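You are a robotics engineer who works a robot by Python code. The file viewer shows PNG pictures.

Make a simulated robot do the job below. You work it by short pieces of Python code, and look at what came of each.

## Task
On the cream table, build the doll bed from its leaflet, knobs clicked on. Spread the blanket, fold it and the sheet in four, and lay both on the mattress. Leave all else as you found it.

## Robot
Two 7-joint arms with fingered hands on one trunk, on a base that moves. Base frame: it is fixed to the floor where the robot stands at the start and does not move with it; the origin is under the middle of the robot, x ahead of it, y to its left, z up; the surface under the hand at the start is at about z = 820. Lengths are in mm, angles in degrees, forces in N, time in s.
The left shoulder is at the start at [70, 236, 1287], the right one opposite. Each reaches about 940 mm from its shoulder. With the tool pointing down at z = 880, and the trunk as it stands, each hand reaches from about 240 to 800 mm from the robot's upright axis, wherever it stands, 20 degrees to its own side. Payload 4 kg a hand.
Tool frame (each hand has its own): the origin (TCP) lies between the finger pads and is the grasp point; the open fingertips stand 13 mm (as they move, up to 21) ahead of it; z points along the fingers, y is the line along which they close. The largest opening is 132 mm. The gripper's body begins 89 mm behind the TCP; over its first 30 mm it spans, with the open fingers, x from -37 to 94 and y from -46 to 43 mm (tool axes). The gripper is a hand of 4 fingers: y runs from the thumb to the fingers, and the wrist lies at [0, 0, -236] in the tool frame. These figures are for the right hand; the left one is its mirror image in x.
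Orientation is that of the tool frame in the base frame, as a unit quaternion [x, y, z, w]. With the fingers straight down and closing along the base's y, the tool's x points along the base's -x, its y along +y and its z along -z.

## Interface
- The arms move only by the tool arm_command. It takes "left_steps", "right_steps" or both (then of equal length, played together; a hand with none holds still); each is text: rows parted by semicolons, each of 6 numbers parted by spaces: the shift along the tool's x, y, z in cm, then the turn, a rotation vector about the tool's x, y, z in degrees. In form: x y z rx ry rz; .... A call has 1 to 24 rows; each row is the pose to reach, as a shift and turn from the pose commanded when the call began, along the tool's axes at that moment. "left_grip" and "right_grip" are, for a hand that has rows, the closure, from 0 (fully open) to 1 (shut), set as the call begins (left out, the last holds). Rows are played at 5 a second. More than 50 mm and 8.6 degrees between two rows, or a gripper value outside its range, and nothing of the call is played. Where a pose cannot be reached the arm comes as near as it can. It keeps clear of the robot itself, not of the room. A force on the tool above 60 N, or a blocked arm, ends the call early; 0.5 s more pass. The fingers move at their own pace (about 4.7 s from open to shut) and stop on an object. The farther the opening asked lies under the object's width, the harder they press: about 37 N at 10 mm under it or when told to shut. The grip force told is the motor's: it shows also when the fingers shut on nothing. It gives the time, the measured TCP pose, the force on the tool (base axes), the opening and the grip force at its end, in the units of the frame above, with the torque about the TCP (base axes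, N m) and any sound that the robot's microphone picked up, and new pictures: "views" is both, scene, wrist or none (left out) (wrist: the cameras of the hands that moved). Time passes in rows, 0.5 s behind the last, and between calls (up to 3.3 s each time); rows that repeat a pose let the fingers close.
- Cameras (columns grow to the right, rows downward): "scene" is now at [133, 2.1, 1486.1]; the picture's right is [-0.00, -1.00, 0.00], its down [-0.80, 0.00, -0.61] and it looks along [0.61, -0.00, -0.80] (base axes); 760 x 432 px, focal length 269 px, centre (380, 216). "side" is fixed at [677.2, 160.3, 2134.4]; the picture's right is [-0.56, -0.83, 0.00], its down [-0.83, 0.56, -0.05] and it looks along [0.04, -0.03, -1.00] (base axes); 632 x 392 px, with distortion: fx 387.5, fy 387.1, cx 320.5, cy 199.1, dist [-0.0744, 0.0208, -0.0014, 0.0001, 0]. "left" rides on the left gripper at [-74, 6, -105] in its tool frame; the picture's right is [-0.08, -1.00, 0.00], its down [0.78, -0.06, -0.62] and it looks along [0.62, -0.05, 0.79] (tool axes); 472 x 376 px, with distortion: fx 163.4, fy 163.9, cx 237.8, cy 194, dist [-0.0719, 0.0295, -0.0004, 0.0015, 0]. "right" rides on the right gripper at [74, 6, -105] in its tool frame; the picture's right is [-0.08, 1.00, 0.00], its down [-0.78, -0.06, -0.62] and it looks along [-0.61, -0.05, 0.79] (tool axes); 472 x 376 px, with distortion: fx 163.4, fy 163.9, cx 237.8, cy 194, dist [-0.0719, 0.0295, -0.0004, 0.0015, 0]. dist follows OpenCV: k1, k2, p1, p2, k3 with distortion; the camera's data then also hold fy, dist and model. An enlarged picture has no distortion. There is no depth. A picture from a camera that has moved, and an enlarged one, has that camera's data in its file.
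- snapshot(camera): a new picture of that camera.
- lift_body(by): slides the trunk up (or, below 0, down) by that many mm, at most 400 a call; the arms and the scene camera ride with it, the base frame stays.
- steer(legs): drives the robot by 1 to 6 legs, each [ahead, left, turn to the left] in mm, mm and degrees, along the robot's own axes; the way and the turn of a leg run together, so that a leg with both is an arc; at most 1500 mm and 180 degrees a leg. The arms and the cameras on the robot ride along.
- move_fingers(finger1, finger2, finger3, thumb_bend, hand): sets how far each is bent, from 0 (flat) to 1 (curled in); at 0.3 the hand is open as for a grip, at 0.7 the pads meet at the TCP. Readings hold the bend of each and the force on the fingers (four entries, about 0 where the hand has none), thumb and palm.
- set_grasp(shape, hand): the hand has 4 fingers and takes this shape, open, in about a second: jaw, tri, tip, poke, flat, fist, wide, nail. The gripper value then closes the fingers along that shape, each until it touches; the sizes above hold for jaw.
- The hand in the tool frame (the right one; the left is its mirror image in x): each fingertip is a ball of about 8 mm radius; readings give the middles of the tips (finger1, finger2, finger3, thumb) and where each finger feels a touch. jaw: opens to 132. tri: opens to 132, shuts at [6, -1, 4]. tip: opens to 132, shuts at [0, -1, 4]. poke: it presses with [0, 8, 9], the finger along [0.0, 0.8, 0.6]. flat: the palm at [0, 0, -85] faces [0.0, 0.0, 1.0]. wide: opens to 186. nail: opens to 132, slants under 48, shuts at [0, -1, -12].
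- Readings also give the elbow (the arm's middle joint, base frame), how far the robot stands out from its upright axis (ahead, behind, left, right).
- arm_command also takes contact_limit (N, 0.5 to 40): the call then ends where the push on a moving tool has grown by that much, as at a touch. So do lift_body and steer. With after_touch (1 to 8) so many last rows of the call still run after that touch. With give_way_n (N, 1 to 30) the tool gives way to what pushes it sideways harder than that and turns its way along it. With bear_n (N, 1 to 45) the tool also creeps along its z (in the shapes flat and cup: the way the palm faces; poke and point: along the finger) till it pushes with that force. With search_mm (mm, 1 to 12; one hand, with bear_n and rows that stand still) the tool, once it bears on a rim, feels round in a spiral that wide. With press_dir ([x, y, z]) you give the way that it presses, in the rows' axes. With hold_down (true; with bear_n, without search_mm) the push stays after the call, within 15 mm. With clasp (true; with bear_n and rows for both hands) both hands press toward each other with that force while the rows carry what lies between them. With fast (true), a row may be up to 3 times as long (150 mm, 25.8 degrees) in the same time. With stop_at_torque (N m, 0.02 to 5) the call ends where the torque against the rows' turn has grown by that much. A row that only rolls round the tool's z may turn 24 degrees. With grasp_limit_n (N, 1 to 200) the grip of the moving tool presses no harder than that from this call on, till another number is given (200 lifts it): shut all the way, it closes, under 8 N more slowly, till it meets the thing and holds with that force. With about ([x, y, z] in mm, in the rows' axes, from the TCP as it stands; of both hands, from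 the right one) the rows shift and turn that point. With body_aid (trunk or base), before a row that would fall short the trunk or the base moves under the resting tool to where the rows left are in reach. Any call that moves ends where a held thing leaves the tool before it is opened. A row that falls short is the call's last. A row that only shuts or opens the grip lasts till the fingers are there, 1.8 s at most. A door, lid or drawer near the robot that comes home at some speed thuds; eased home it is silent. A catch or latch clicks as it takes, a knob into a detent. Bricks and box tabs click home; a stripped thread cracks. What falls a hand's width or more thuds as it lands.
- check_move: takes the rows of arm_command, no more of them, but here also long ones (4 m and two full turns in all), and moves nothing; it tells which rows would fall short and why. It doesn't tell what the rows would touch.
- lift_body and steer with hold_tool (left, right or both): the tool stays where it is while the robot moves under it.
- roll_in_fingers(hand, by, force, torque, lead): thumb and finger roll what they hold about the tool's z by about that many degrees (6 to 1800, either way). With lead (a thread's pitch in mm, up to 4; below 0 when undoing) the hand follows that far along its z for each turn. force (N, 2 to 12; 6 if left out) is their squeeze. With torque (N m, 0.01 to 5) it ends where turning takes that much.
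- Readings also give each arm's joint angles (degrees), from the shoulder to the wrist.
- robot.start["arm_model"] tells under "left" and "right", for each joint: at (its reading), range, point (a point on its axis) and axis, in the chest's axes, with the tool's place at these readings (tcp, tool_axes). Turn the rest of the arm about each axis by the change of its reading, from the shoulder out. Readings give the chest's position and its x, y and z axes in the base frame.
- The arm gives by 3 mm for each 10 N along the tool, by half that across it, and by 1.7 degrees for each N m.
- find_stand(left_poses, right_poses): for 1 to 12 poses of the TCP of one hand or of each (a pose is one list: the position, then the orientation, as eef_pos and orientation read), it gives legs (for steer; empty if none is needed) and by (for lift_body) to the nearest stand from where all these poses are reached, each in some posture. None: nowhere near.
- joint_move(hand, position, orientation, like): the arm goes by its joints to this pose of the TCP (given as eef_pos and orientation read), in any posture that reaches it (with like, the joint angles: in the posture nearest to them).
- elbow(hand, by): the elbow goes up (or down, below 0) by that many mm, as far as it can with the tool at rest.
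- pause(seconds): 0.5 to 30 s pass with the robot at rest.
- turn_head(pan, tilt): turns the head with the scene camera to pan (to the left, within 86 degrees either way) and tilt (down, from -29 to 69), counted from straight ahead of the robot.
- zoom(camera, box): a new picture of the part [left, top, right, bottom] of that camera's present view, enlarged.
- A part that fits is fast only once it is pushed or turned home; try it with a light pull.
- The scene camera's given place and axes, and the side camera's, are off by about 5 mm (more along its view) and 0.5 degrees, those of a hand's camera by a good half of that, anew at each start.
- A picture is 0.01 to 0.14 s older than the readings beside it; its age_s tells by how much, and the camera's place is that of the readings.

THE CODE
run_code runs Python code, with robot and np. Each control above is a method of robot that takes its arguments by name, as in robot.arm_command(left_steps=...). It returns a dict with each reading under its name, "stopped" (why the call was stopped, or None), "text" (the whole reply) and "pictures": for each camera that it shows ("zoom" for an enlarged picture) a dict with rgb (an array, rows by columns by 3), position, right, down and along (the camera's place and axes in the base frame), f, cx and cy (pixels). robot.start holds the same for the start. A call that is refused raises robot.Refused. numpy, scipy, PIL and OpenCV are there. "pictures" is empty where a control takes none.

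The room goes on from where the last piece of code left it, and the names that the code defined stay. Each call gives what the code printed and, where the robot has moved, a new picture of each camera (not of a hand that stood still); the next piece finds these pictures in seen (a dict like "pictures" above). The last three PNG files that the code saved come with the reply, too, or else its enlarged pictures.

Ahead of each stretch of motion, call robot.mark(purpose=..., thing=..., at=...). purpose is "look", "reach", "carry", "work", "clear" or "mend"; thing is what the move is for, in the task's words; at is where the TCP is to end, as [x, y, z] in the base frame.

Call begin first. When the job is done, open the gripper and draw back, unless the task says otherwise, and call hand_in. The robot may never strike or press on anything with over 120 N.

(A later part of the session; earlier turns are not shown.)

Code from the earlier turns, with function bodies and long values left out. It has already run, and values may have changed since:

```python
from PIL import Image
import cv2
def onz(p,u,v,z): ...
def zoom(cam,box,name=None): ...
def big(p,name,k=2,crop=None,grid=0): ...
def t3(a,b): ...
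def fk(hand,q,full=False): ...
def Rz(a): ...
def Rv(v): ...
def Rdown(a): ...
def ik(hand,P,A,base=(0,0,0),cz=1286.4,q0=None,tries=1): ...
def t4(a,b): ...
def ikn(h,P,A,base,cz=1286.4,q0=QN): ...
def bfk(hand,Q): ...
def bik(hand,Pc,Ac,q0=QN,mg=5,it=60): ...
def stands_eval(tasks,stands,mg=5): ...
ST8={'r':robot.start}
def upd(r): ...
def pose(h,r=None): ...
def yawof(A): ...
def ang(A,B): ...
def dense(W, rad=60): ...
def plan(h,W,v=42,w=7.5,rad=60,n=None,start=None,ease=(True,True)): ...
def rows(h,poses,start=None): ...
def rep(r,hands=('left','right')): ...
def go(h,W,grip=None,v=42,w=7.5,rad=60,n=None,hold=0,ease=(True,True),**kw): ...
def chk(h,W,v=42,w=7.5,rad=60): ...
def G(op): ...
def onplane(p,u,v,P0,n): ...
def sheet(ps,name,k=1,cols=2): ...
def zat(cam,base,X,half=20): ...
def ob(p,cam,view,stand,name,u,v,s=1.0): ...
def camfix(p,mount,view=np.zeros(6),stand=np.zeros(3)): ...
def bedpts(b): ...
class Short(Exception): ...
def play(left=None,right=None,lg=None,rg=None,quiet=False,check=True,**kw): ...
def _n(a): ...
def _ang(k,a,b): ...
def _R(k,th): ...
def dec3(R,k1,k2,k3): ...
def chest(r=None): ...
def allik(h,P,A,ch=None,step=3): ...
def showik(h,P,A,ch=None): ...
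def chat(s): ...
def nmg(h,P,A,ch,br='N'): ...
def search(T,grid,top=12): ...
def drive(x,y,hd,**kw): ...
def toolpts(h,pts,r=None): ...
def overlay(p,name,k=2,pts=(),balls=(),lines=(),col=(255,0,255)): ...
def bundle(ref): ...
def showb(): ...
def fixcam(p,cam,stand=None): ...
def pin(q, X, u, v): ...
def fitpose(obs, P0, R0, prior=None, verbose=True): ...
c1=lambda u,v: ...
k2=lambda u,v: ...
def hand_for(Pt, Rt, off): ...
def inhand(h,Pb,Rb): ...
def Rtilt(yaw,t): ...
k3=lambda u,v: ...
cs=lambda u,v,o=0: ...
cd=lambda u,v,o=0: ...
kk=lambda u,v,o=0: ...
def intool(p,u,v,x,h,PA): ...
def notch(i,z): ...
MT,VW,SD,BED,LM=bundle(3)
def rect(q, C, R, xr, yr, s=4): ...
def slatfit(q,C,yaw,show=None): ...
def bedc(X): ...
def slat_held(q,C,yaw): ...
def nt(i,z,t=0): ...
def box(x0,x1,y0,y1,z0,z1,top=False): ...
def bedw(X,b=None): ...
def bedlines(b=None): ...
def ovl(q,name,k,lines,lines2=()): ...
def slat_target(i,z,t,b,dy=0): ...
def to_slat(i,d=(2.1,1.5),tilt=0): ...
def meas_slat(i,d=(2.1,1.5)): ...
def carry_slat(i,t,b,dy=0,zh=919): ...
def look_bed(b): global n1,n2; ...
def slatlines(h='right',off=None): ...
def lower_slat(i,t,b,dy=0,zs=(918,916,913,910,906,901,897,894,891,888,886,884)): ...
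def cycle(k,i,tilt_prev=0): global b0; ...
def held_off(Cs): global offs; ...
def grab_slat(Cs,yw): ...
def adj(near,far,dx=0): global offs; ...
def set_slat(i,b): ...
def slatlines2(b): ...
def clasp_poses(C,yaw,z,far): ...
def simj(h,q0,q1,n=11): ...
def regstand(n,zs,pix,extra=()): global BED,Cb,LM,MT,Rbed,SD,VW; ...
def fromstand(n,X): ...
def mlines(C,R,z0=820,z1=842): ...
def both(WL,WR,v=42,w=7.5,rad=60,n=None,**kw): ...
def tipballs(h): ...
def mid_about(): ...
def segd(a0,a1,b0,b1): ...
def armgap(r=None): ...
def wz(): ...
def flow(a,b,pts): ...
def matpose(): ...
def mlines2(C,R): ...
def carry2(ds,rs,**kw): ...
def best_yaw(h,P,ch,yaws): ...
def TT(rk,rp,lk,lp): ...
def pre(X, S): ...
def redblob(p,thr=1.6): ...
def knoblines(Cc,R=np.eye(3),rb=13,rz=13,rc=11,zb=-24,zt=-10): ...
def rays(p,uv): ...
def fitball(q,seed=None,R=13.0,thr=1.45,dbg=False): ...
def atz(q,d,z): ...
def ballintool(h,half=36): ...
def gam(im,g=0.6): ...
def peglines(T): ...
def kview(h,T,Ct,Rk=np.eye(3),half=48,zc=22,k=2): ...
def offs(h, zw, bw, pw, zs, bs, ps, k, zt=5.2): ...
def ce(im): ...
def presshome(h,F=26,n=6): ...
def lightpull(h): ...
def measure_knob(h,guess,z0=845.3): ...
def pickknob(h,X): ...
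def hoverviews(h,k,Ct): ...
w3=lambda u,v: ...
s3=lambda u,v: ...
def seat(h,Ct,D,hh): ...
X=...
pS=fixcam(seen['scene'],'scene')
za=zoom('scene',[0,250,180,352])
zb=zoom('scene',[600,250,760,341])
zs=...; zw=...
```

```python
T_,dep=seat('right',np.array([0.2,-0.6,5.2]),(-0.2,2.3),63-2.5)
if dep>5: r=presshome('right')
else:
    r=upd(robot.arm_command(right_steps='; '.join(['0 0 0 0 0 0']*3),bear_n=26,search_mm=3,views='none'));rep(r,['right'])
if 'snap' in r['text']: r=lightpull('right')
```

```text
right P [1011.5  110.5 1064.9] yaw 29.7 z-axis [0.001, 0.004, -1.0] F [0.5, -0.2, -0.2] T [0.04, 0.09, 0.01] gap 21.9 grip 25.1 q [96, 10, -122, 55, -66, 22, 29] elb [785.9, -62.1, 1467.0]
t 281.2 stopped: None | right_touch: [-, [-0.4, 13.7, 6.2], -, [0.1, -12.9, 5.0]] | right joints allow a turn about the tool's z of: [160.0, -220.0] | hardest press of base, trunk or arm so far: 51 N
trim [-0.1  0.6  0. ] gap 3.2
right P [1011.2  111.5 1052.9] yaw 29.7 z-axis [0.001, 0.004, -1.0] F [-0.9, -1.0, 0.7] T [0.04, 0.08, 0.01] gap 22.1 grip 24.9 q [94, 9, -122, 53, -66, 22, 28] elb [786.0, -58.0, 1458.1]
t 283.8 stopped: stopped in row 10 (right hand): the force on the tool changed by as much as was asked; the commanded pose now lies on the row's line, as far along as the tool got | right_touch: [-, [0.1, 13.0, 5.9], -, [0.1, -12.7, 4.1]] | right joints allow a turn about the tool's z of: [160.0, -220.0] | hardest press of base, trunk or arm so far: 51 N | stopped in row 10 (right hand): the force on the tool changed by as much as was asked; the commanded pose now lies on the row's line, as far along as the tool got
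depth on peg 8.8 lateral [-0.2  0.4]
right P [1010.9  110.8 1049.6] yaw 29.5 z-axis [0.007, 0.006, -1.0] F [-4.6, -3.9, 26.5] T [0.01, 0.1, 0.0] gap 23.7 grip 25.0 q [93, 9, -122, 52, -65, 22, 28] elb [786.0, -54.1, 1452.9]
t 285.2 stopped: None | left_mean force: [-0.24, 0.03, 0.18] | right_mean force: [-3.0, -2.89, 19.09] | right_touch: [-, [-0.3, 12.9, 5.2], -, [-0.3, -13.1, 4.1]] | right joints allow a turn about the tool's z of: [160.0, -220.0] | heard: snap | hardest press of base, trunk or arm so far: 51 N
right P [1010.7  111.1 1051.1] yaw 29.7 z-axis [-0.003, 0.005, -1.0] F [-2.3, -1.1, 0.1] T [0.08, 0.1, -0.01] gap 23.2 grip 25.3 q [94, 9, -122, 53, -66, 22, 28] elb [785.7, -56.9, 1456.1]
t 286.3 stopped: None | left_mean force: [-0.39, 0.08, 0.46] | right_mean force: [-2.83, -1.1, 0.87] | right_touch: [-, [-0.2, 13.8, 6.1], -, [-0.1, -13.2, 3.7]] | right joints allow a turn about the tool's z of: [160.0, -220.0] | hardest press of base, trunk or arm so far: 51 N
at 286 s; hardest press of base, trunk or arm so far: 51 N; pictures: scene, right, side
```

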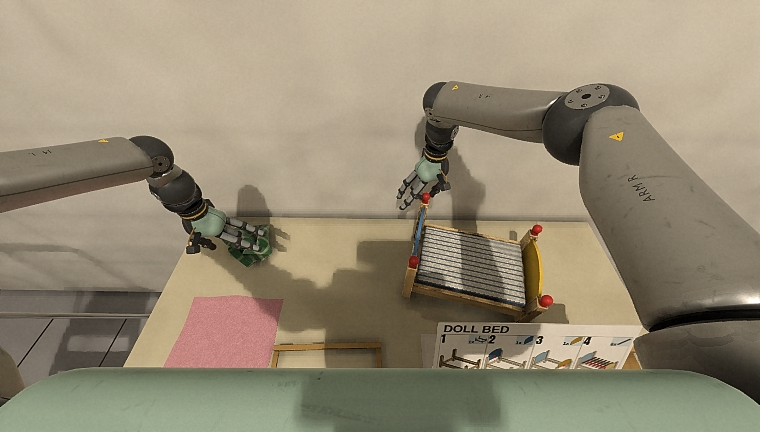

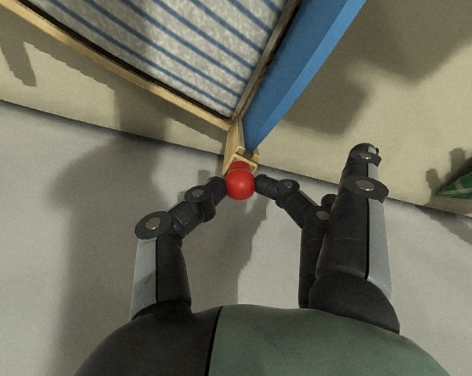

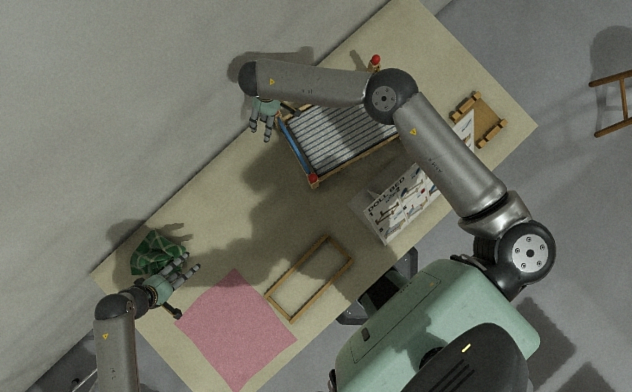

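```python
r=upd(robot.arm_command(right_steps='0 0 -0.16 0 0 0; 0 0 -0.16 0 0 0; 0 0 -0.16 0 0 0',views='none'));rep(r,['right'])
pL=fixcam(robot.snapshot(camera='left')['pictures']['left'],'left')
zbl=zoom('left',[190,132,300,220]);big(zbl,'a.png',3)
```

```text
right P [1010.8  111.1 1051.4] yaw 29.7 z-axis [-0.003, 0.005, -1.0] F [-1.8, -0.7, -2.7] T [0.05, 0.13, -0.01] gap 23.0 grip 24.9 q [94, 9, -122, 53, -66, 22, 28] elb [785.9, -58.0, 1457.3]
t 287.0 stopped: None | left_mean force: [-0.37, 0.1, 0.44] | right_mean force: [-2.0, -0.73, -2.19] | right_touch: [-, [0.0, 12.7, 5.4], -, [-0.2, -12.6, 4.7]] | right joints allow a turn about the tool's z of: [160.0, -220.0] | hardest press of base, trunk or arm so far: 51 N
at 287 s; hardest press of base, trunk or arm so far: 51 N; pictures: scene, side, a.png
```

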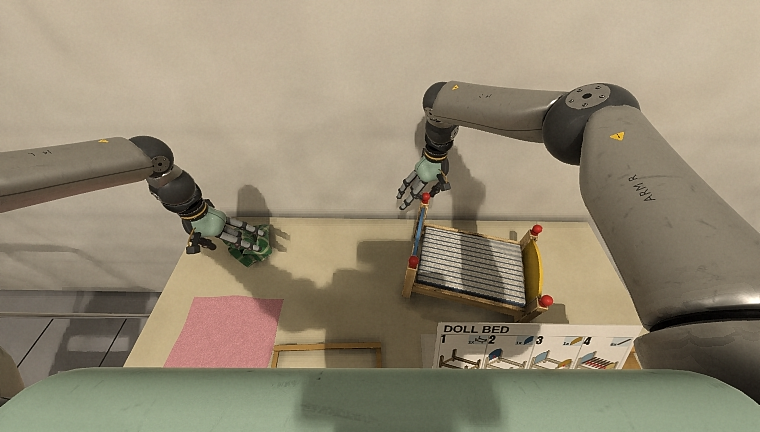

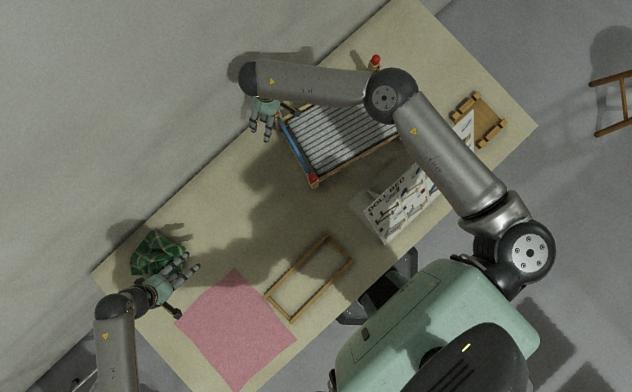

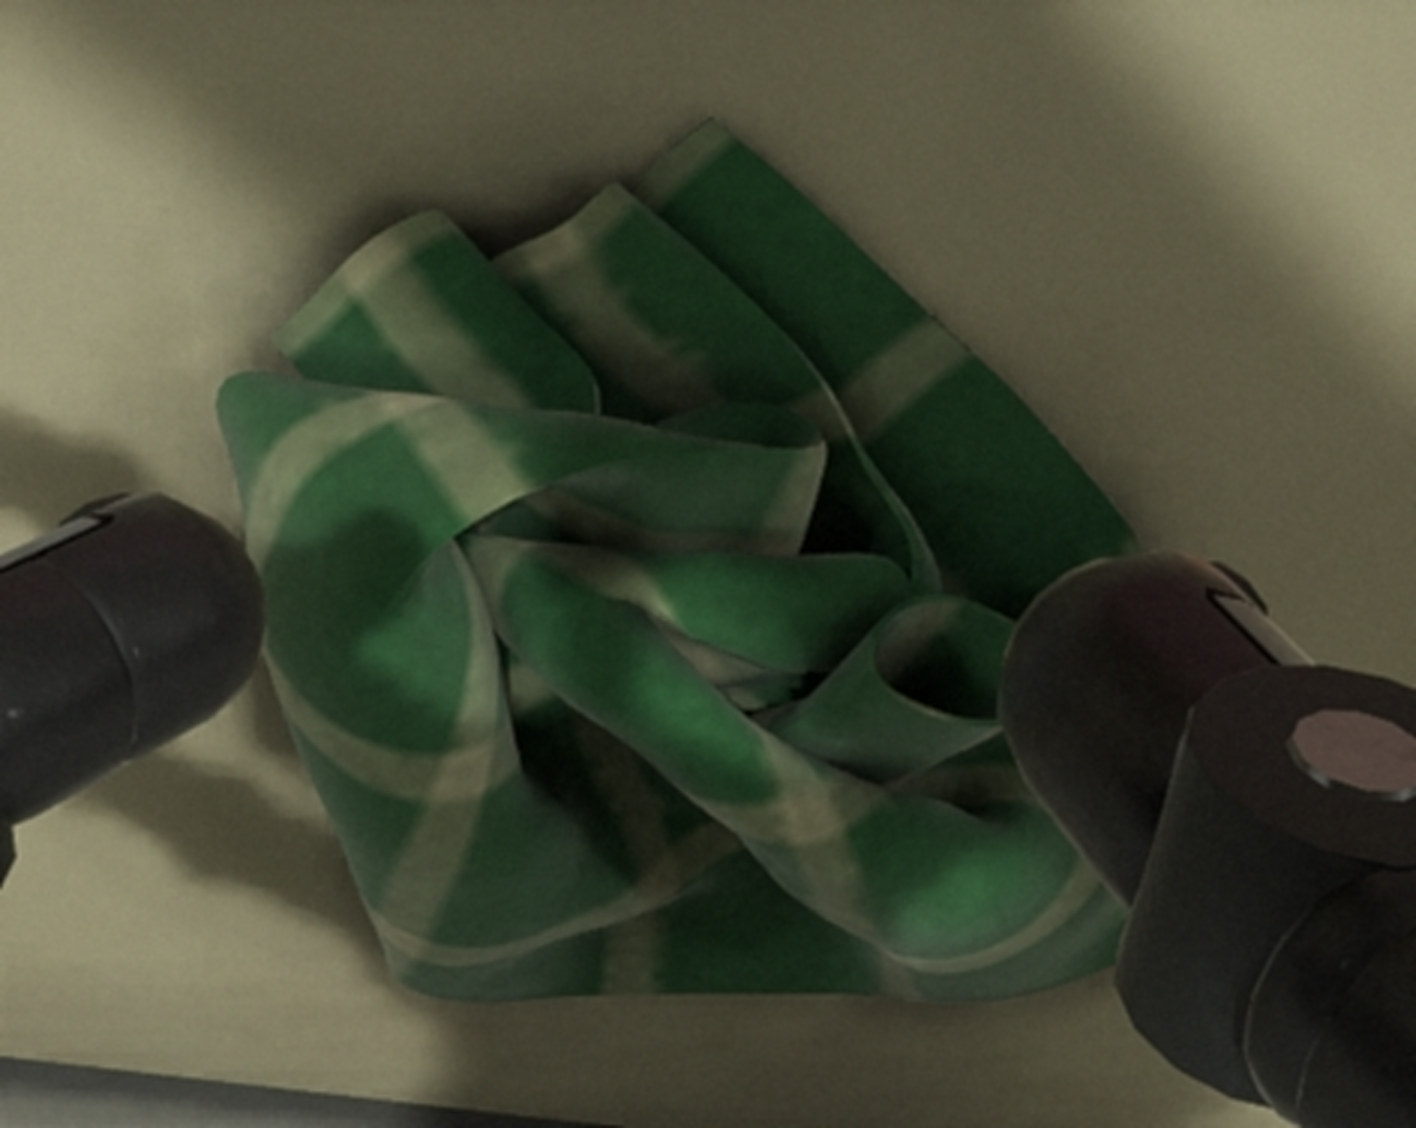

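```python
TY=10.2;RT=Rz(TY)
def W(u,v,z=820): return RT@np.array([u,v,z],float)
def UV(X): return RT.T@np.array(X,float)
def tortho(p,ur,vr,z=821,s=1.5,grid=50,name=None,g=0.8,pts=()):
    im,us,vs=rect(p,np.array([0,0,z],float),RT,ur,vr,s);im=gam(im,g)
    if grid:
        ov=im.copy();H,Wd=im.shape[:2]
        for u in np.arange(np.ceil(ur[0]/grid)*grid,ur[1],grid): cv2.line(ov,(0,int((ur[1]-u)*s)),(Wd,int((ur[1]-u)*s)),(0,255,255),1)
        for v in np.arange(np.ceil(vr[0]/grid)*grid,vr[1],grid): cv2.line(ov,(int((vr[1]-v)*s),0),(int((vr[1]-v)*s),H),(0,255,255),1)
        im=cv2.addWeighted(ov,0.25,im,0.75,0)
        for u in np.arange(np.ceil(ur[0]/grid)*grid,ur[1],grid): cv2.putText(im,str(int(u)),(2,int((ur[1]-u)*s)-2),0,0.42,(255,255,0),1)
        for v in np.arange(np.ceil(vr[0]/grid)*grid,vr[1],grid): cv2.putText(im,str(int(v)),(int((vr[1]-v)*s)+2,12),0,0.42,(255,255,0),1)
    for (u,v) in pts: cv2.circle(im,(int((vr[1]-v)*s),int((ur[1]-u)*s)),4,(255,0,255),1)
    if name: Image.fromarray(im).save(name)
    return im
zsd=fixcam(zoom('side',[60,100,400,392]),'side',0)
tortho(zsd,(400,1130),(-150,800),name='a.png');
def Dn(h,yaw=0): return Rdown(TY+yaw+(180 if h=='left' else 0))
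def pitch(A,t): return Rv(RT@np.array([0,-t,0.]))@A     # t>0: fingers point forward (+u)
T=[('left',W(905,540,830),Dn('left')),('left',W(800,330,1240),pitch(Dn('left'),45))]
for u in (720,1020):
    T+=[('left',W(u,355,830),Dn('left')),('right',W(u,55,830),Dn('right'))]
T+=[('left',W(950,355,1130),pitch(Dn('left'),20)),('right',W(950,55,1130),pitch(Dn('right'),20)),('left',W(870,355,980),Dn('left')),('right',W(870,55,980),Dn('right'))]
grid=[(round(W(u,v)[0]),round(W(u,v)[1]),TY,cz) for u in (285,315,345) for v in (180,210,240,270,300) for cz in (1270,1310,1350,1390,1430)]
o=search(T,grid,14)
for x in o[:14]: print(UV([x[1][0],x[1][1],x[1][3]]).round(),end=' ')
```

```text
10.9 (286, 356, 10.2, 1270) [22, 11, 23, 19, 17, 20, 23, 19, 23, 17]
7.3 (292, 327, 10.2, 1270) [22, 7, 23, 19, 20, 20, 22, 19, 22, 18]
4.4 (292, 327, 10.2, 1310) [24, 4, 23, 23, 18, 21, 23, 20, 23, 19]
4.3 (297, 297, 10.2, 1270) [22, 4, 22, 20, 21, 20, 23, 20, 22, 20]
1.7 (302, 268, 10.2, 1270) [22, 2, 21, 21, 21, 20, 20, 22, 21, 20]
1.2 (297, 297, 10.2, 1310) [24, 1, 23, 23, 21, 20, 22, 22, 22, 20]
6 feasible
[ 345.  300. 1270.] [ 345.  270. 1270.] [ 345.  270. 1310.] [ 345.  240. 1270.] [ 345.  210. 1270.] [ 345.  240. 1310.]
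at 287 s; hardest press of base, trunk or arm so far: 51 N; pictures: a.png
```

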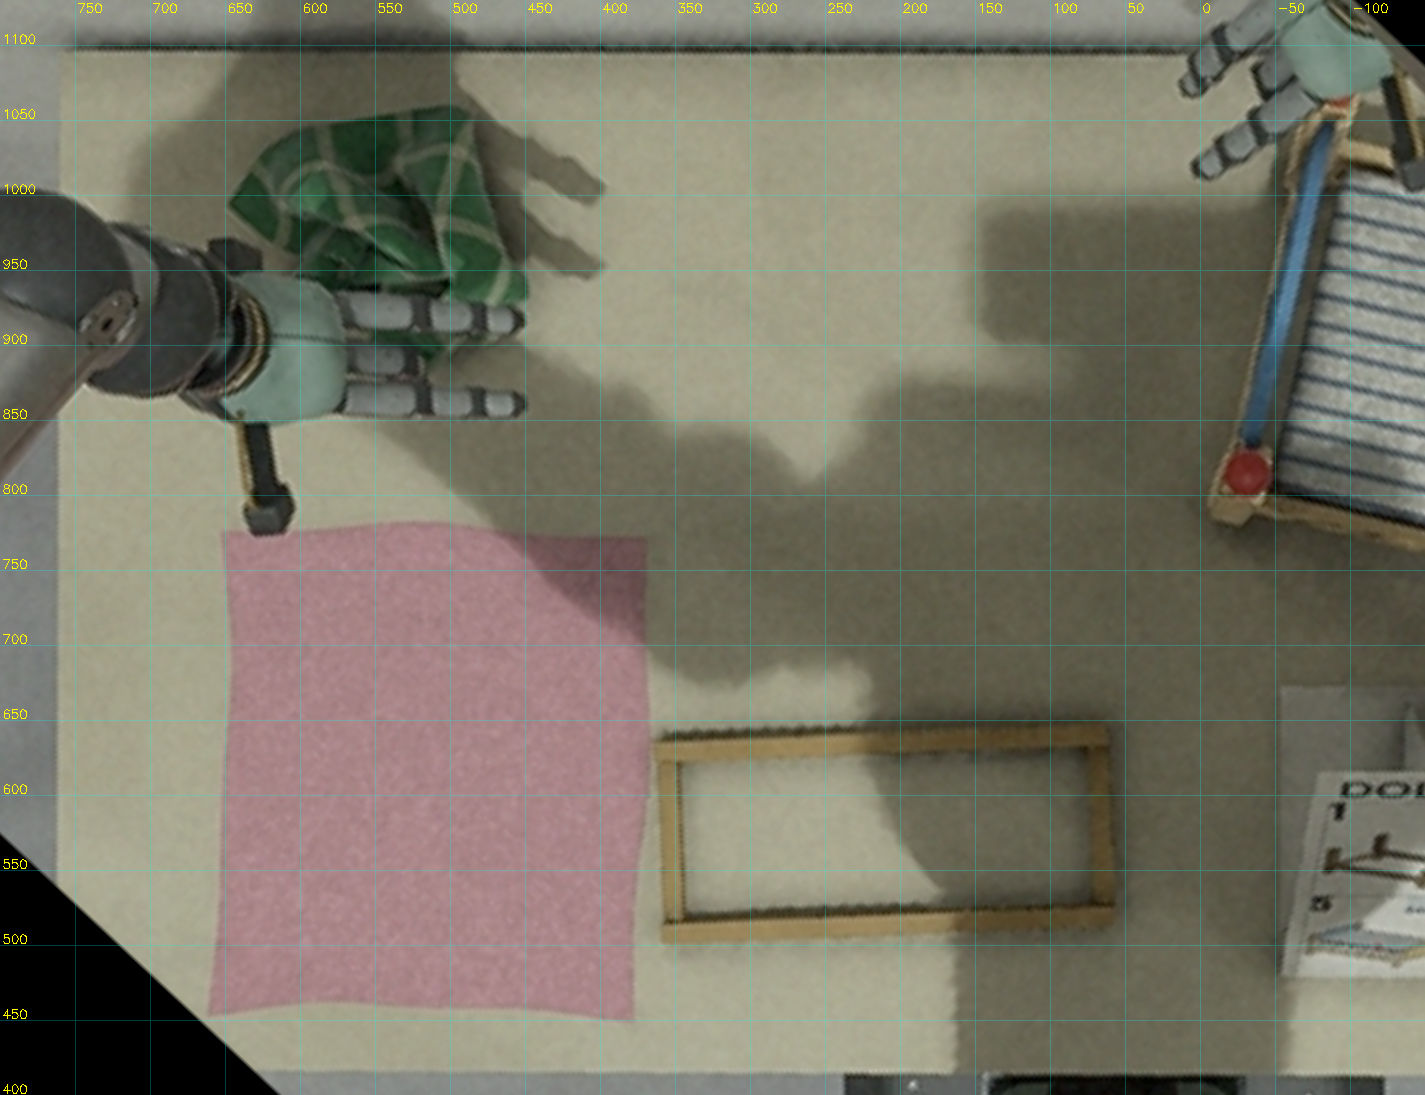

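```python
zt=zoom('side',[310,230,570,392]);big(zt,'a.png',2.5)
q=fixcam(zt,'side',0);print(UV(q['position']).round(),UV([327,126,0]).round(),UV(ST8['r']['chest position']).round())
```

```text
[ 700.   45. 2132.] [344.  66.   0.] [ 350.   68. 1450.]
at 287 s; hardest press of base, trunk or arm so far: 51 N; pictures: a.png
```

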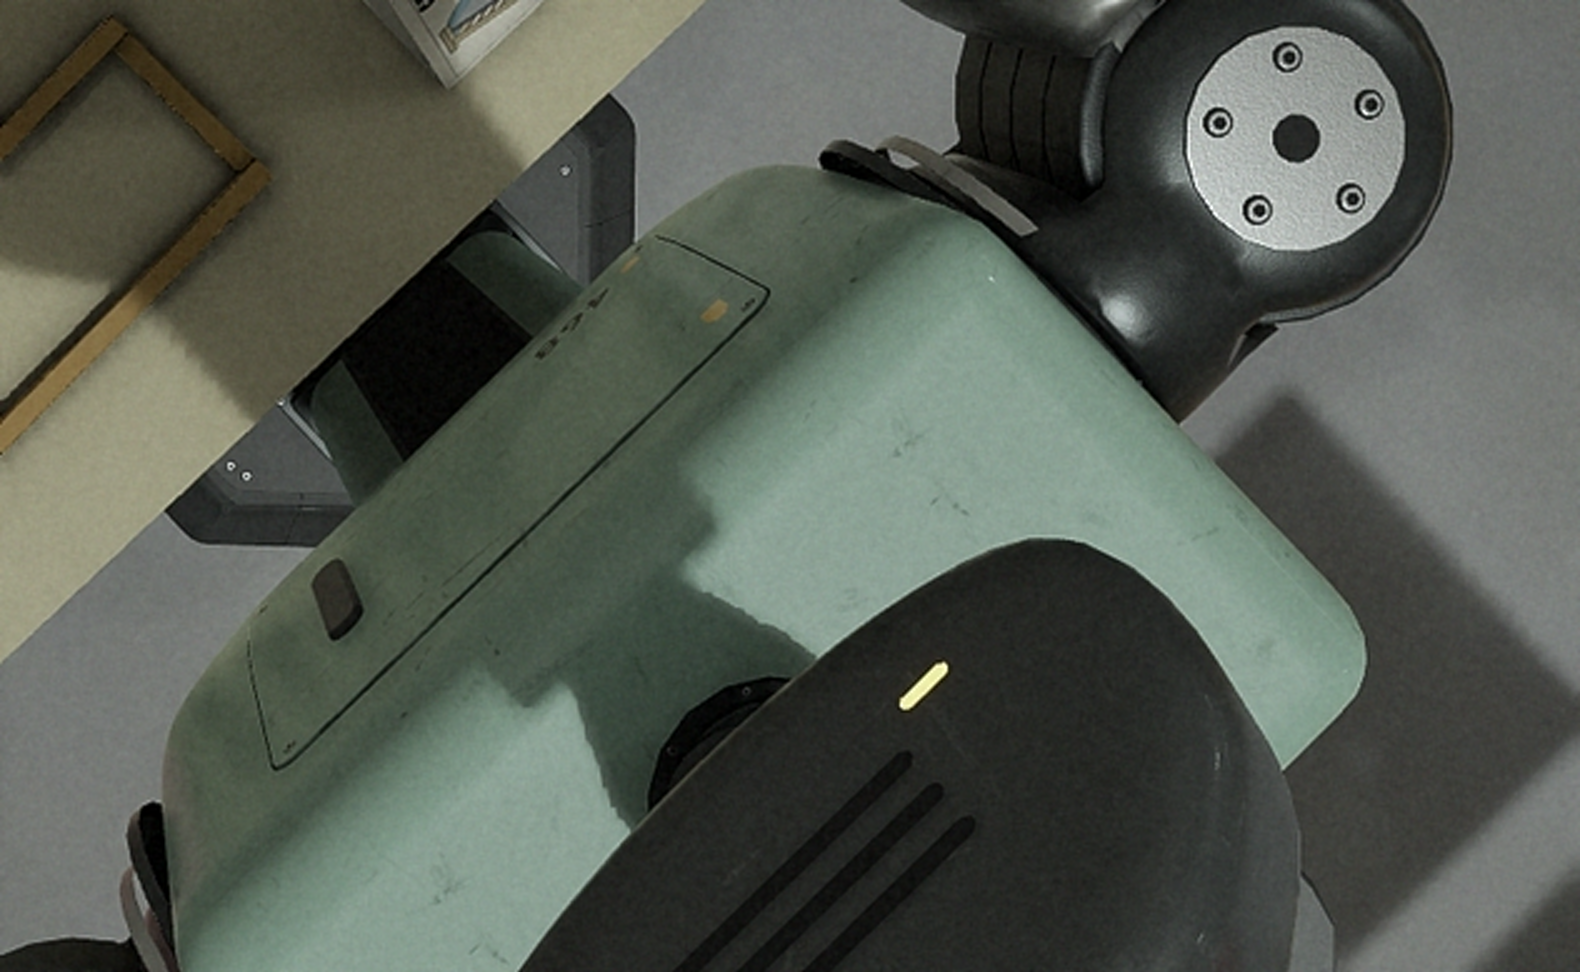

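```python
for uv in [(480,385),(330,530),(640,235)]:
    d=rays(q,(np.array(uv)+.5)/2.5-.5)[0]
    print(uv,[UV(atz(q,d,z)).round().tolist() for z in (820,1000,1100,1200,1300)])
# hang poses and in-air pinch options
for cz in (1290,1330,1370):
    ch=chat((*W(345,240)[:2],TY,cz));print('chest',cz)
    for (u,v,z) in [(800,330,1240),(850,330,1240),(850,400,1240),(900,400,1240),(850,400,1180)]:
        print('  L',u,v,z,[int(nmg('left',W(u,v,z),pitch(Dn('left'),t),ch)) for t in (0,15,30,45,60,75,90)])
    for u in (1020,1040): print('  far',u,[int(nmg(h,W(u,v,830),pitch(Dn(h),t),ch)) for h,v in (('left',355),('right',55)) for t in (-15,0,15,30)])
```

```text
(480, 385) [[339.0, 52.0, 820.0], [389.0, 51.0, 1000.0], [416.0, 50.0, 1100.0], [444.0, 50.0, 1200.0], [471.0, 49.0, 1300.0]]
(330, 530) [[338.0, 174.0, 820.0], [388.0, 157.0, 1000.0], [415.0, 147.0, 1100.0], [443.0, 137.0, 1200.0], [470.0, 127.0, 1300.0]]
(640, 235) [[338.0, -78.0, 820.0], [388.0, -61.0, 1000.0], [415.0, -52.0, 1100.0], [443.0, -43.0, 1200.0], [470.0, -33.0, 1300.0]]
chest 1290
  L 800 330 1240 [19, 17, 13, 2, -1, -1, -1]
  L 850 330 1240 [18, 18, 18, 10, 1, -1, -1]
  L 850 400 1240 [13, 17, 16, 5, -1, -1, -1]
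  L 900 400 1240 [10, 16, 19, 14, 4, -1, -1]
  L 850 400 1180 [15, 18, 12, 2, -1, -1, -1]
  far 1020 [-1, 20, 28, 35, -1, 20, 30, 38]
  far 1040 [-1, 15, 29, 36, -1, -1, 30, 38]
chest 1330
  L 800 330 1240 [22, 20, 10, 0, -1, -1, -1]
  L 850 330 1240 [20, 22, 18, 8, 0, -1, -1]
  L 850 400 1240 [16, 19, 14, 3, -1, -1, -1]
  L 900 400 1240 [13, 19, 21, 12, 3, -1, 0]
  L 850 400 1180 [18, 21, 11, 1, -1, -1, -1]
  far 1020 [-1, 19, 31, 41, -1, -1, 32, 41]
  far 1040 [-1, -1, 31, 40, -1, -1, 32, 42]
chest 1370
  L 800 330 1240 [23, 18, 7, -1, -1, -1, -1]
  L 850 330 1240 [20, 24, 16, 6, 0, -1, -1]
  L 850 400 1240 [17, 20, 11, 1, -1, -1, -1]
  L 900 400 1240 [16, 19, 21, 10, 3, 0, 3]
  L 850 400 1180 [17, 20, 10, 1, -1, -1, -1]
  far 1020 [-1, -1, 31, 42, -1, -1, 33, 46]
  far 1040 [-1, -1, 30, 40, -1, -1, 32, 45]
at 287 s; hardest press of base, trunk or arm so far: 51 N; pictures: none, as the robot has not moved
```

```python
PR,AR=pose('right');P1=PR+[0,0,-1.0];tR=W(800,-75,1160)
robot.mark(purpose='clear',thing='knob',at=tR.round().tolist())
pr=[(P1,AR),(P1,AR)]+plan('right',[(P1+[0,0,55],AR),(tR,Dn('right',10))],v=40,rad=35,start=(P1,AR))
r=play(right=pr,rg=G(48),views='none')
robot.mark(purpose='reach',thing='blanket',at=W(846,720,1010).round().tolist())
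S7=W(345,285)
r=drive(S7[0],S7[1],TY)
r=upd(robot.lift_body(by=-160,hold_tool='left'));rep(r);print(r['chest position'],UV(pose('left')[0]).round(),UV(pose('right')[0]).round())
```

```text
right P [ 800.8   68.1 1161.2] yaw 20.3 z-axis [0.004, 0.001, -1.0] F [0.6, -0.3, -0.3] T [0.07, 0.12, 0.01] gap 47.1 grip 0.1 q [113, 33, -114, 119, -71, 11, 74] elb [752.0, -203.9, 1558.1]
t 290.4 stopped: None | right joints allow a turn about the tool's z of: [100.0, -250.0] | hardest press of base, trunk or arm so far: 51 N
left P [ 705.5  861.1 1010.2] yaw -165.4 z-axis [-0.001, -0.006, -1.0] F [-0.2, 0.2, 0.2] T [-0.04, -0.02, 0.0] gap 48.8 grip 0.1 q [96, 60, -122, 91, -63, 2, 35] elb [454.0, 908.9, 1454.0]
right P [ 760.1  289.1 1161. ] yaw 20.1 z-axis [0.004, -0.001, -1.0] F [0.4, -0.1, -0.5] T [0.03, 0.07, 0.0] gap 47.1 grip 0.0 q [113, 33, -114, 119, -71, 11, 74] elb [710.0, 16.0, 1557.9]
t 292.8 stopped: None | hardest press of base, trunk or arm so far: 51 N
[287.6, 348.0, 10.7] [291.1, 350.9, 1449.6]
left P [ 705.7  859.9 1012. ] yaw -165.4 z-axis [-0.002, -0.002, -1.0] F [-0.4, 0.1, 0.4] T [-0.03, -0.07, 0.0] gap 48.8 grip 0.0 q [114, 64, -117, 98, -84, 10, 36] elb [425.1, 915.0, 1353.2]
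right P [ 760.4  287.1 1001.8] yaw 20.1 z-axis [0.004, 0.001, -1.0] F [0.5, 0.0, -0.3] T [0.02, 0.09, 0.02] gap 47.1 grip 0.0 q [113, 33, -114, 119, -71, 11, 74] elb [711.0, 15.2, 1398.3]
t 295.6 stopped: None | hardest press of base, trunk or arm so far: 51 N
[290.8, 348.5, 1290.8] [ 847.  721. 1012.] [ 799.  148. 1002.]
at 296 s; hardest press of base, trunk or arm so far: 51 N; pictures: scene, right, left, side
```

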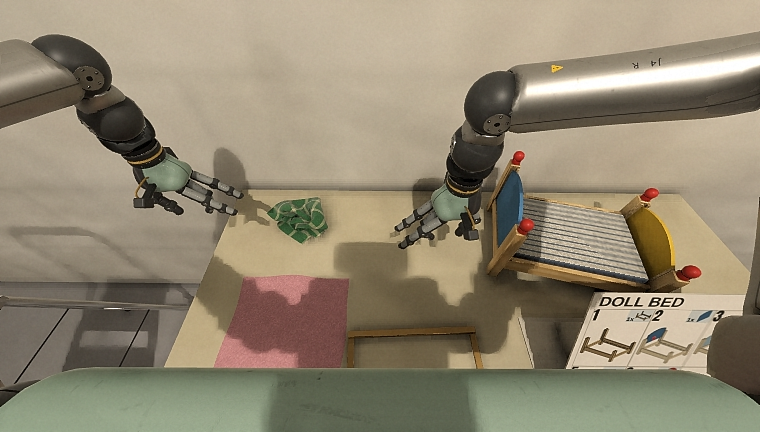

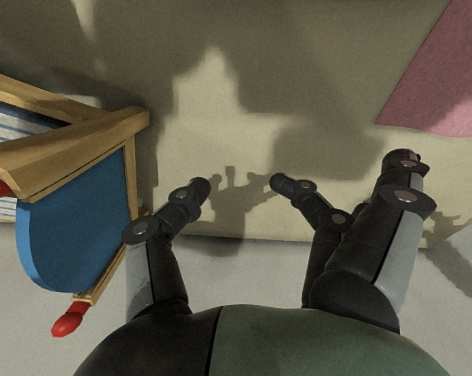

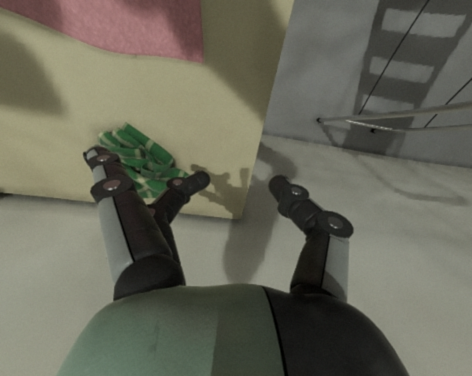

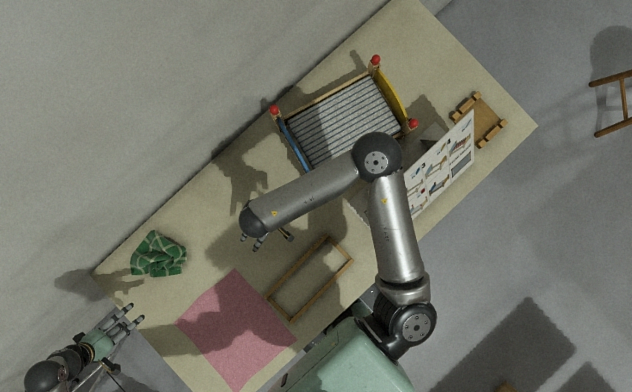

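```python
s7=dict(seen)
pS=fixcam(seen['scene'],'scene')
zb1=zoom('scene',[245,188,350,248]);zb2=zoom('side',[112,224,206,282]);zb3=zoom('left',[90,112,200,200])
def up(z,k,g=0.75): return cv2.resize(gam(z['rgb'],g),None,fx=k,fy=k,interpolation=cv2.INTER_CUBIC)
Image.fromarray(up(zb1,2.4)).save('a.png')
a=tortho(fixcam(zb2,'side',0),(850,1090),(420,680),z=835,s=4,grid=50,g=0.7);b=up(zb3,960/376)
Image.fromarray(np.hstack([a,b[:960,:1000]])).save('b.png')
zk={k:zat('scene',pS,LM[k]+[0,0,5],18) for k in ('FL','NL','FR','NR')}
Image.fromarray(np.hstack([overlay(fixcam(zk[k],'scene'),None,1,balls=[(LM[k]+[0,0,15],13)])[:,140:620] for k in zk])).save('c.png')
```

```text
at 296 s; hardest press of base, trunk or arm so far: 51 N; pictures: a.png, c.png
```

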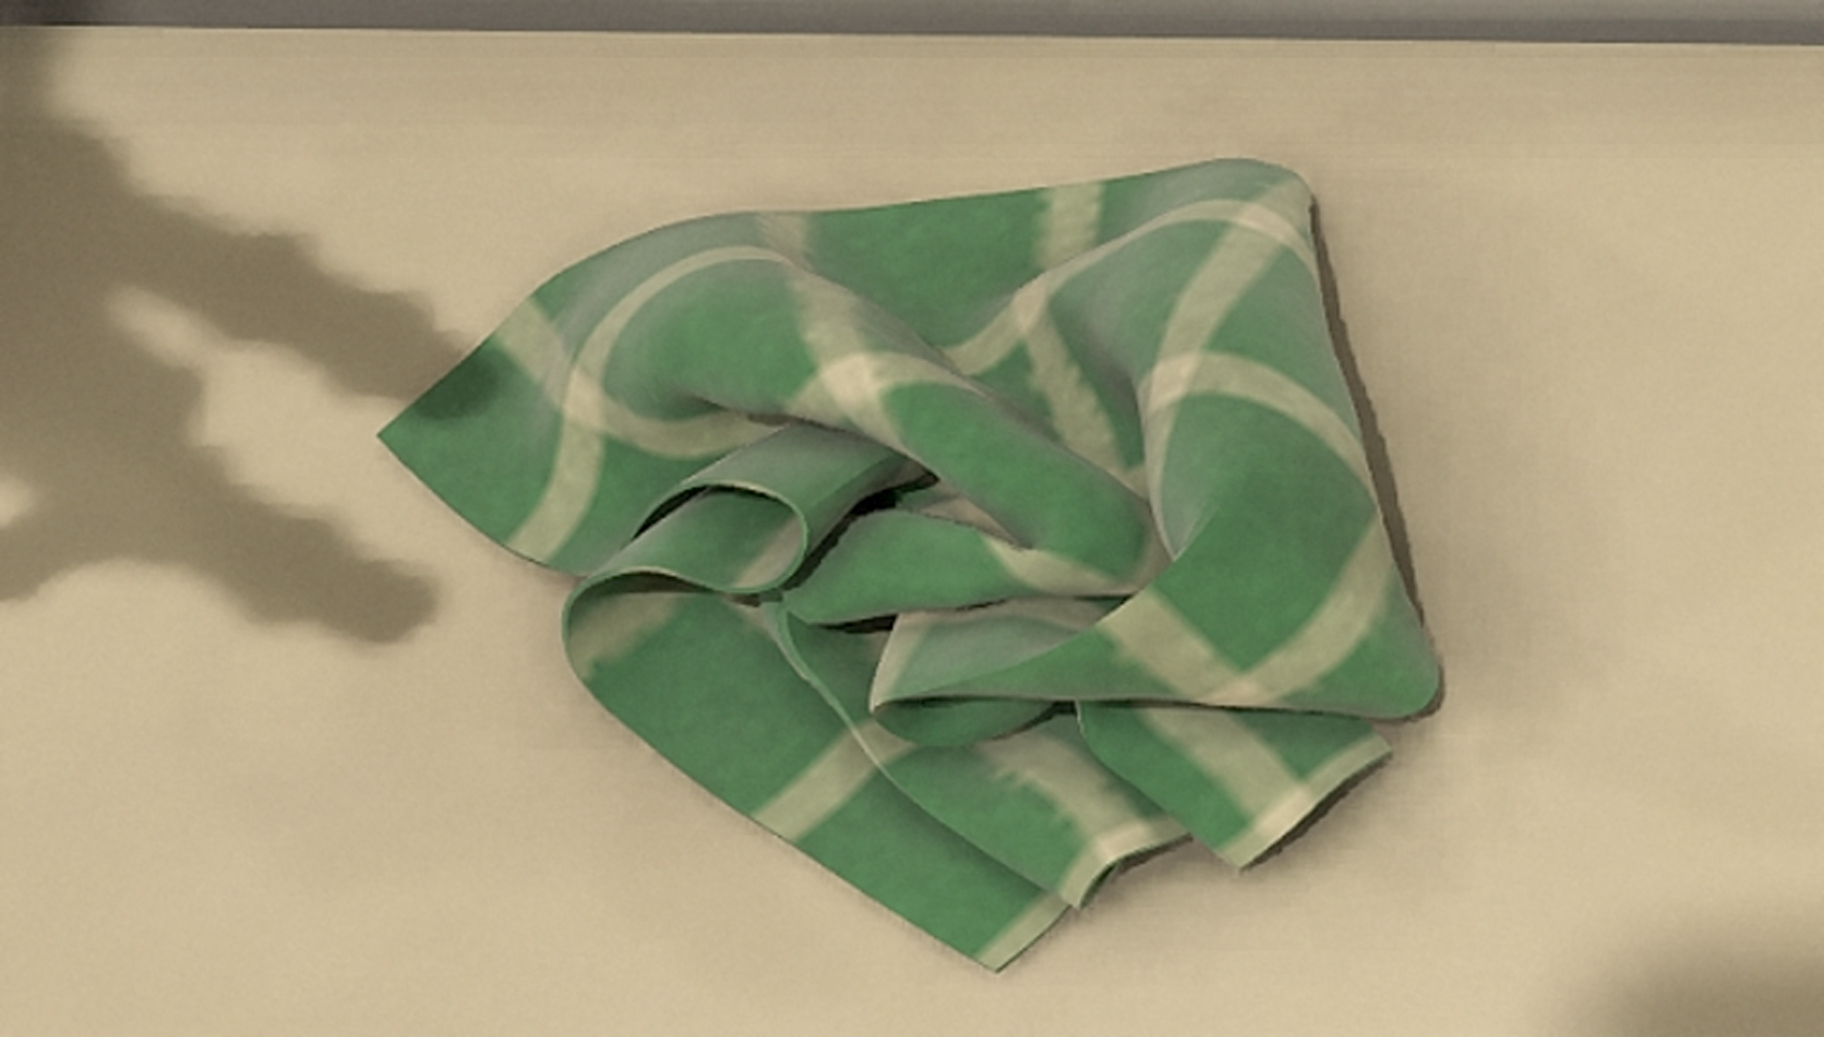

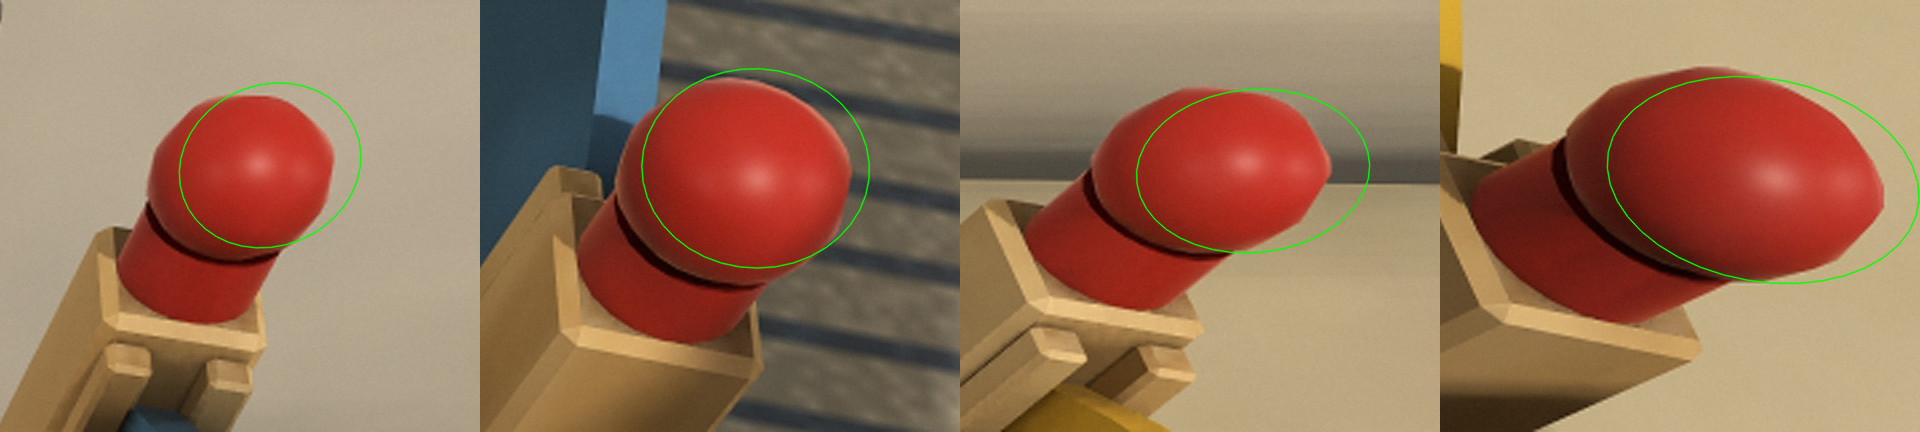

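```python
for uv in [(292,397),(345,490),(345,360),(445,265),(495,228),(570,290),(170,515),(625,110)]:
    d=rays(q,(np.array(uv)+.5)/2.5-.5)[0]
    print(uv,[UV(atz(q,d,z))[:2].round().tolist() for z in (150,250,350,450,600,820)])
zb1f=fixcam(zb1,'scene')
def pxuv(z,u,v,k,zz=821.5): return UV(atz(z,rays(z,(np.array([u,v])+.5)/k-.5)[0],zz))
for nm,(u,v) in dict(A=(378,435),Ae=(530,552),As=(515,315),B=(998,970),Be=(778,828),Be2=(590,690),Bs=(1068,905),pl=(880,770)).items(): print(nm,pxuv(zb1f,u,v,2.4).round(1))
a=tortho(zb1f,(850,1090),(420,680),z=822,s=4,grid=50,g=0.75);b=tortho(fixcam(zb2,'side',0),(850,1090),(420,680),z=822,s=4,grid=50,g=0.7)
Image.fromarray(np.hstack([a,b])).save('b.png')
```

```text
(292, 397) [[262.0, 185.0], [284.0, 178.0], [306.0, 171.0], [328.0, 164.0], [361.0, 153.0], [410.0, 138.0]]
(345, 490) [[170.0, 206.0], [197.0, 198.0], [223.0, 190.0], [250.0, 182.0], [290.0, 170.0], [349.0, 152.0]]
(345, 360) [[253.0, 128.0], [276.0, 124.0], [298.0, 119.0], [321.0, 115.0], [355.0, 109.0], [404.0, 100.0]]
(445, 265) [[253.0, 5.0], [276.0, 7.0], [299.0, 9.0], [321.0, 11.0], [355.0, 14.0], [404.0, 18.0]]
(495, 228) [[247.0, -51.0], [270.0, -46.0], [293.0, -41.0], [315.0, -36.0], [350.0, -29.0], [400.0, -18.0]]
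(570, 290) [[161.0, -62.0], [188.0, -56.0], [215.0, -51.0], [243.0, -46.0], [283.0, -38.0], [343.0, -26.0]]
(170, 515) [[260.0, 335.0], [282.0, 320.0], [305.0, 306.0], [327.0, 291.0], [360.0, 269.0], [409.0, 237.0]]
(625, 110) [[243.0, -208.0], [266.0, -196.0], [290.0, -183.0], [313.0, -170.0], [347.0, -151.0], [398.0, -123.0]]
A [991.3 653.2 821.5]
Ae [964.8 618.7 821.5]
As [1020.3  635.   821.5]
B [877.6 518.  821.5]
Be [905.8 561.3 821.5]
Be2 [934.5 600.7 821.5]
Bs [890.7 508.4 821.5]
pl [918.1 546.1 821.5]
at 296 s; hardest press of base, trunk or arm so far: 51 N; pictures: none, as the robot has not moved
```

```python
T=[('right',W(908,550,833),Dn('right',-33)),('left',W(991,612,833),Dn('left')),('left',W(960,560,833),Dn('left')),('right',W(830,380,900),Dn('right',-20))]
T2=[('left',W(950,330,1130),Dn('left',30)),('right',W(950,110,1130),Dn('right')),('left',W(720,330,833),Dn('left',45)),('right',W(720,100,833),Dn('right'))]
grid=[(round(W(u,v)[0]),round(W(u,v)[1]),TY+dh,cz) for u in (345,365,385) for v in (285,320,360,400) for dh in (0,5,10) for cz in (1250,1290)]
for TT_ in (T,T+T2):
    o=search(TT_,grid,12)
    print([UV([x[1][0],x[1][1],x[1][3]]).round().tolist() for x in o[:12]])
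```

```text
17.2 (308, 462, 20.2, 1250) [17, 22, 23, 23]
16.5 (308, 462, 20.2, 1290) [16, 22, 24, 24]
15.6 (288, 458, 20.2, 1250) [16, 20, 22, 23]
15.1 (288, 458, 20.2, 1290) [15, 22, 23, 23]
15.0 (269, 455, 20.2, 1250) [15, 20, 21, 23]
14.2 (269, 455, 20.2, 1290) [14, 20, 22, 23]
11.8 (308, 462, 15.2, 1250) [12, 23, 22, 25]
11.7 (315, 422, 20.2, 1250) [12, 22, 24, 25]
11.1 (315, 422, 20.2, 1290) [11, 22, 23, 24]
11.0 (308, 462, 15.2, 1290) [11, 24, 24, 24]
10.7 (288, 458, 15.2, 1250) [11, 21, 23, 25]
10.2 (295, 419, 20.2, 1250) [10, 21, 22, 25]
31 feasible
[[385.0, 400.0, 1250.0], [385.0, 400.0, 1290.0], [365.0, 400.0, 1250.0], [365.0, 400.0, 1290.0], [345.0, 400.0, 1250.0], [345.0, 400.0, 1290.0], [385.0, 400.0, 1250.0], [385.0, 360.0, 1250.0], [385.0, 360.0, 1290.0], [385.0, 400.0, 1290.0], [365.0, 400.0, 1250.0], [365.0, 360.0, 1250.0]]
7.5 (315, 422, 20.2, 1290) [11, 22, 23, 24, 9, 8, 17, 9]
7.1 (308, 462, 15.2, 1290) [11, 24, 24, 24, 9, 7, 16, 13]
7.0 (288, 458, 15.2, 1290) [10, 22, 24, 24, 7, 9, 16, 16]
6.6 (295, 419, 20.2, 1290) [9, 22, 23, 24, 7, 7, 16, 12]
6.4 (308, 462, 15.2, 1250) [12, 23, 22, 25, 9, 6, 16, 8]
6.2 (308, 462, 10.2, 1250) [6, 22, 23, 25, 15, 8, 17, 11]
5.4 (315, 422, 15.2, 1250) [5, 23, 22, 25, 14, 8, 20, 7]
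5.4 (288, 458, 15.2, 1250) [11, 21, 23, 25, 6, 5, 17, 11]
5.1 (308, 462, 10.2, 1290) [5, 23, 24, 25, 16, 10, 19, 16]
4.5 (295, 419, 20.2, 1250) [10, 21, 22, 25, 4, 5, 17, 7]
4.5 (315, 422, 15.2, 1290) [4, 24, 24, 25, 15, 11, 20, 12]
4.2 (288, 458, 10.2, 1250) [4, 23, 22, 24, 12, 9, 19, 15]
27 feasible
[[385.0, 360.0, 1290.0], [385.0, 400.0, 1290.0], [365.0, 400.0, 1290.0], [365.0, 360.0, 1290.0], [385.0, 400.0, 1250.0], [385.0, 400.0, 1250.0], [385.0, 360.0, 1250.0], [365.0, 400.0, 1250.0], [385.0, 400.0, 1290.0], [365.0, 360.0, 1250.0], [385.0, 360.0, 1290.0], [365.0, 400.0, 1250.0]]
at 296 s; hardest press of base, trunk or arm so far: 51 N; pictures: none, as the robot has not moved
```

```python
S8=(*W(365,398)[:2],TY+6,1291)
PL,AL=pose('left')
showik('left',PL,AL,chest(ST8['r']));showik('left',PL,AL,chat(S8))
showik('right',W(908,550,833),Dn('right',-33),chat(S8));showik('right',W(908,550,900),Dn('right',-33),chat(S8))
showik('left',W(991,612,833),Dn('left'),chat(S8))
za=zoom('scene',[0,255,200,369]);zb=zoom('left',[290,60,472,205]);zc=zoom('side',[40,310,170,392])
Image.fromarray(np.vstack([np.hstack([za['rgb'],np.pad(zb['rgb'],((0,56),(0,0),(0,0)))]),np.pad(zc['rgb'],((0,0),(0,600),(0,0)))]).astype(np.uint8)).save('a.png')
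```

```text
left [ 706.  860. 1012.]
    sw -75 -42 best mg 8 [114, -15, 137, 101, 47, 16, 102] elb [640, 577, 1411]
    sw 57 72 best mg 8 [128, 64, -136, 101, -76, 13, 37] elb [404, 915, 1379]
    sw 21 72 best mg 21 [-43, 126, 26, 101, -63, 21, 42] elb [428, 888, 1431]
left [ 706.  860. 1012.]
    sw 39 72 best mg 16 [123, 44, -131, 108, -67, 17, 57] elb [448, 985, 1419]
    sw 39 63 best mg 9 [-55, 138, 45, 108, -64, 18, 58] elb [452, 978, 1430]
right [796. 702. 833.]
    sw 138 171 best mg 8 [47, -15, -32, 48, 68, -105, -86] elb [642, 424, 1087]
    sw 24 87 best mg 11 [80, -12, -106, 48, -73, 2, 101] elb [704, 441, 1227]
right [796. 702. 900.]
    sw 147 174 best mg 6 [46, -17, -24, 58, 20, -108, -42] elb [634, 432, 1086]
    sw 21 72 best mg 12 [92, -11, -113, 58, -71, 14, 110] elb [713, 437, 1293]
left [867. 778. 833.]
    sw -180 -165 best mg 12 [41, -7, 8, 57, -59, -103, -40] elb [537, 735, 1050]
    sw 144 177 best mg 17 [41, -2, -2, 57, 1, -98, -95] elb [534, 763, 1053]
    sw 21 90 best mg 24 [89, 12, -123, 57, -60, 17, 44] elb [606, 841, 1268]
at 296 s; hardest press of base, trunk or arm so far: 51 N; pictures: a.png
```

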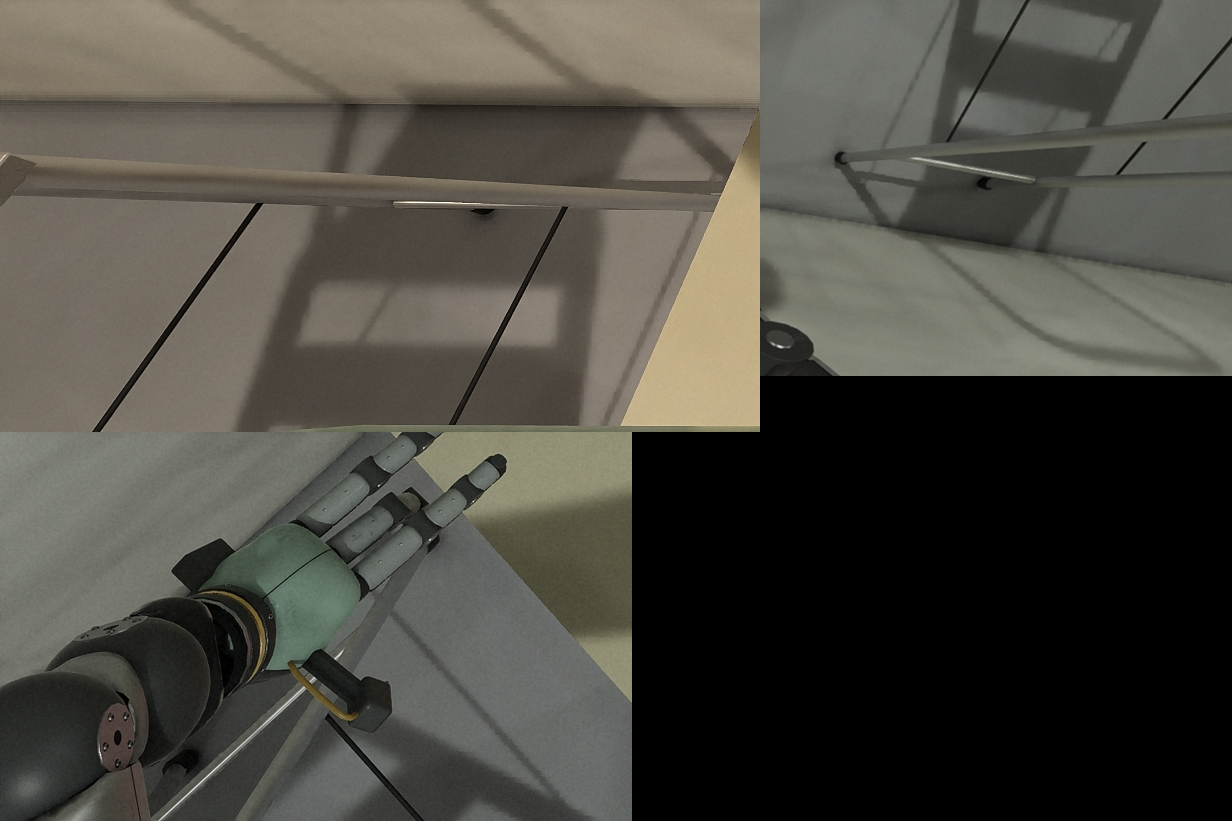

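```python
zbf=fixcam(zb,'left');zaf=fixcam(za,'scene')
f1=UV(atz(zbf,rays(zbf,(82,158))[0],0));f2=UV(atz(zbf,rays(zbf,(225,184))[0],0));print(f1.round(),f2.round())
d=UV(rays(zaf,(10,170))[0]);o=UV(zaf['position'])
for u in (f1[0],f2[0]): print((o+d*(u-o[0])/d[0]).round())
```

```text
[ 948. 1276.    0.] [ 951. 1680.    0.]
[ 948. 2214.  133.]
[ 951. 2226.  125.]
at 296 s; hardest press of base, trunk or arm so far: 51 N; pictures: none, as the robot has not moved
```

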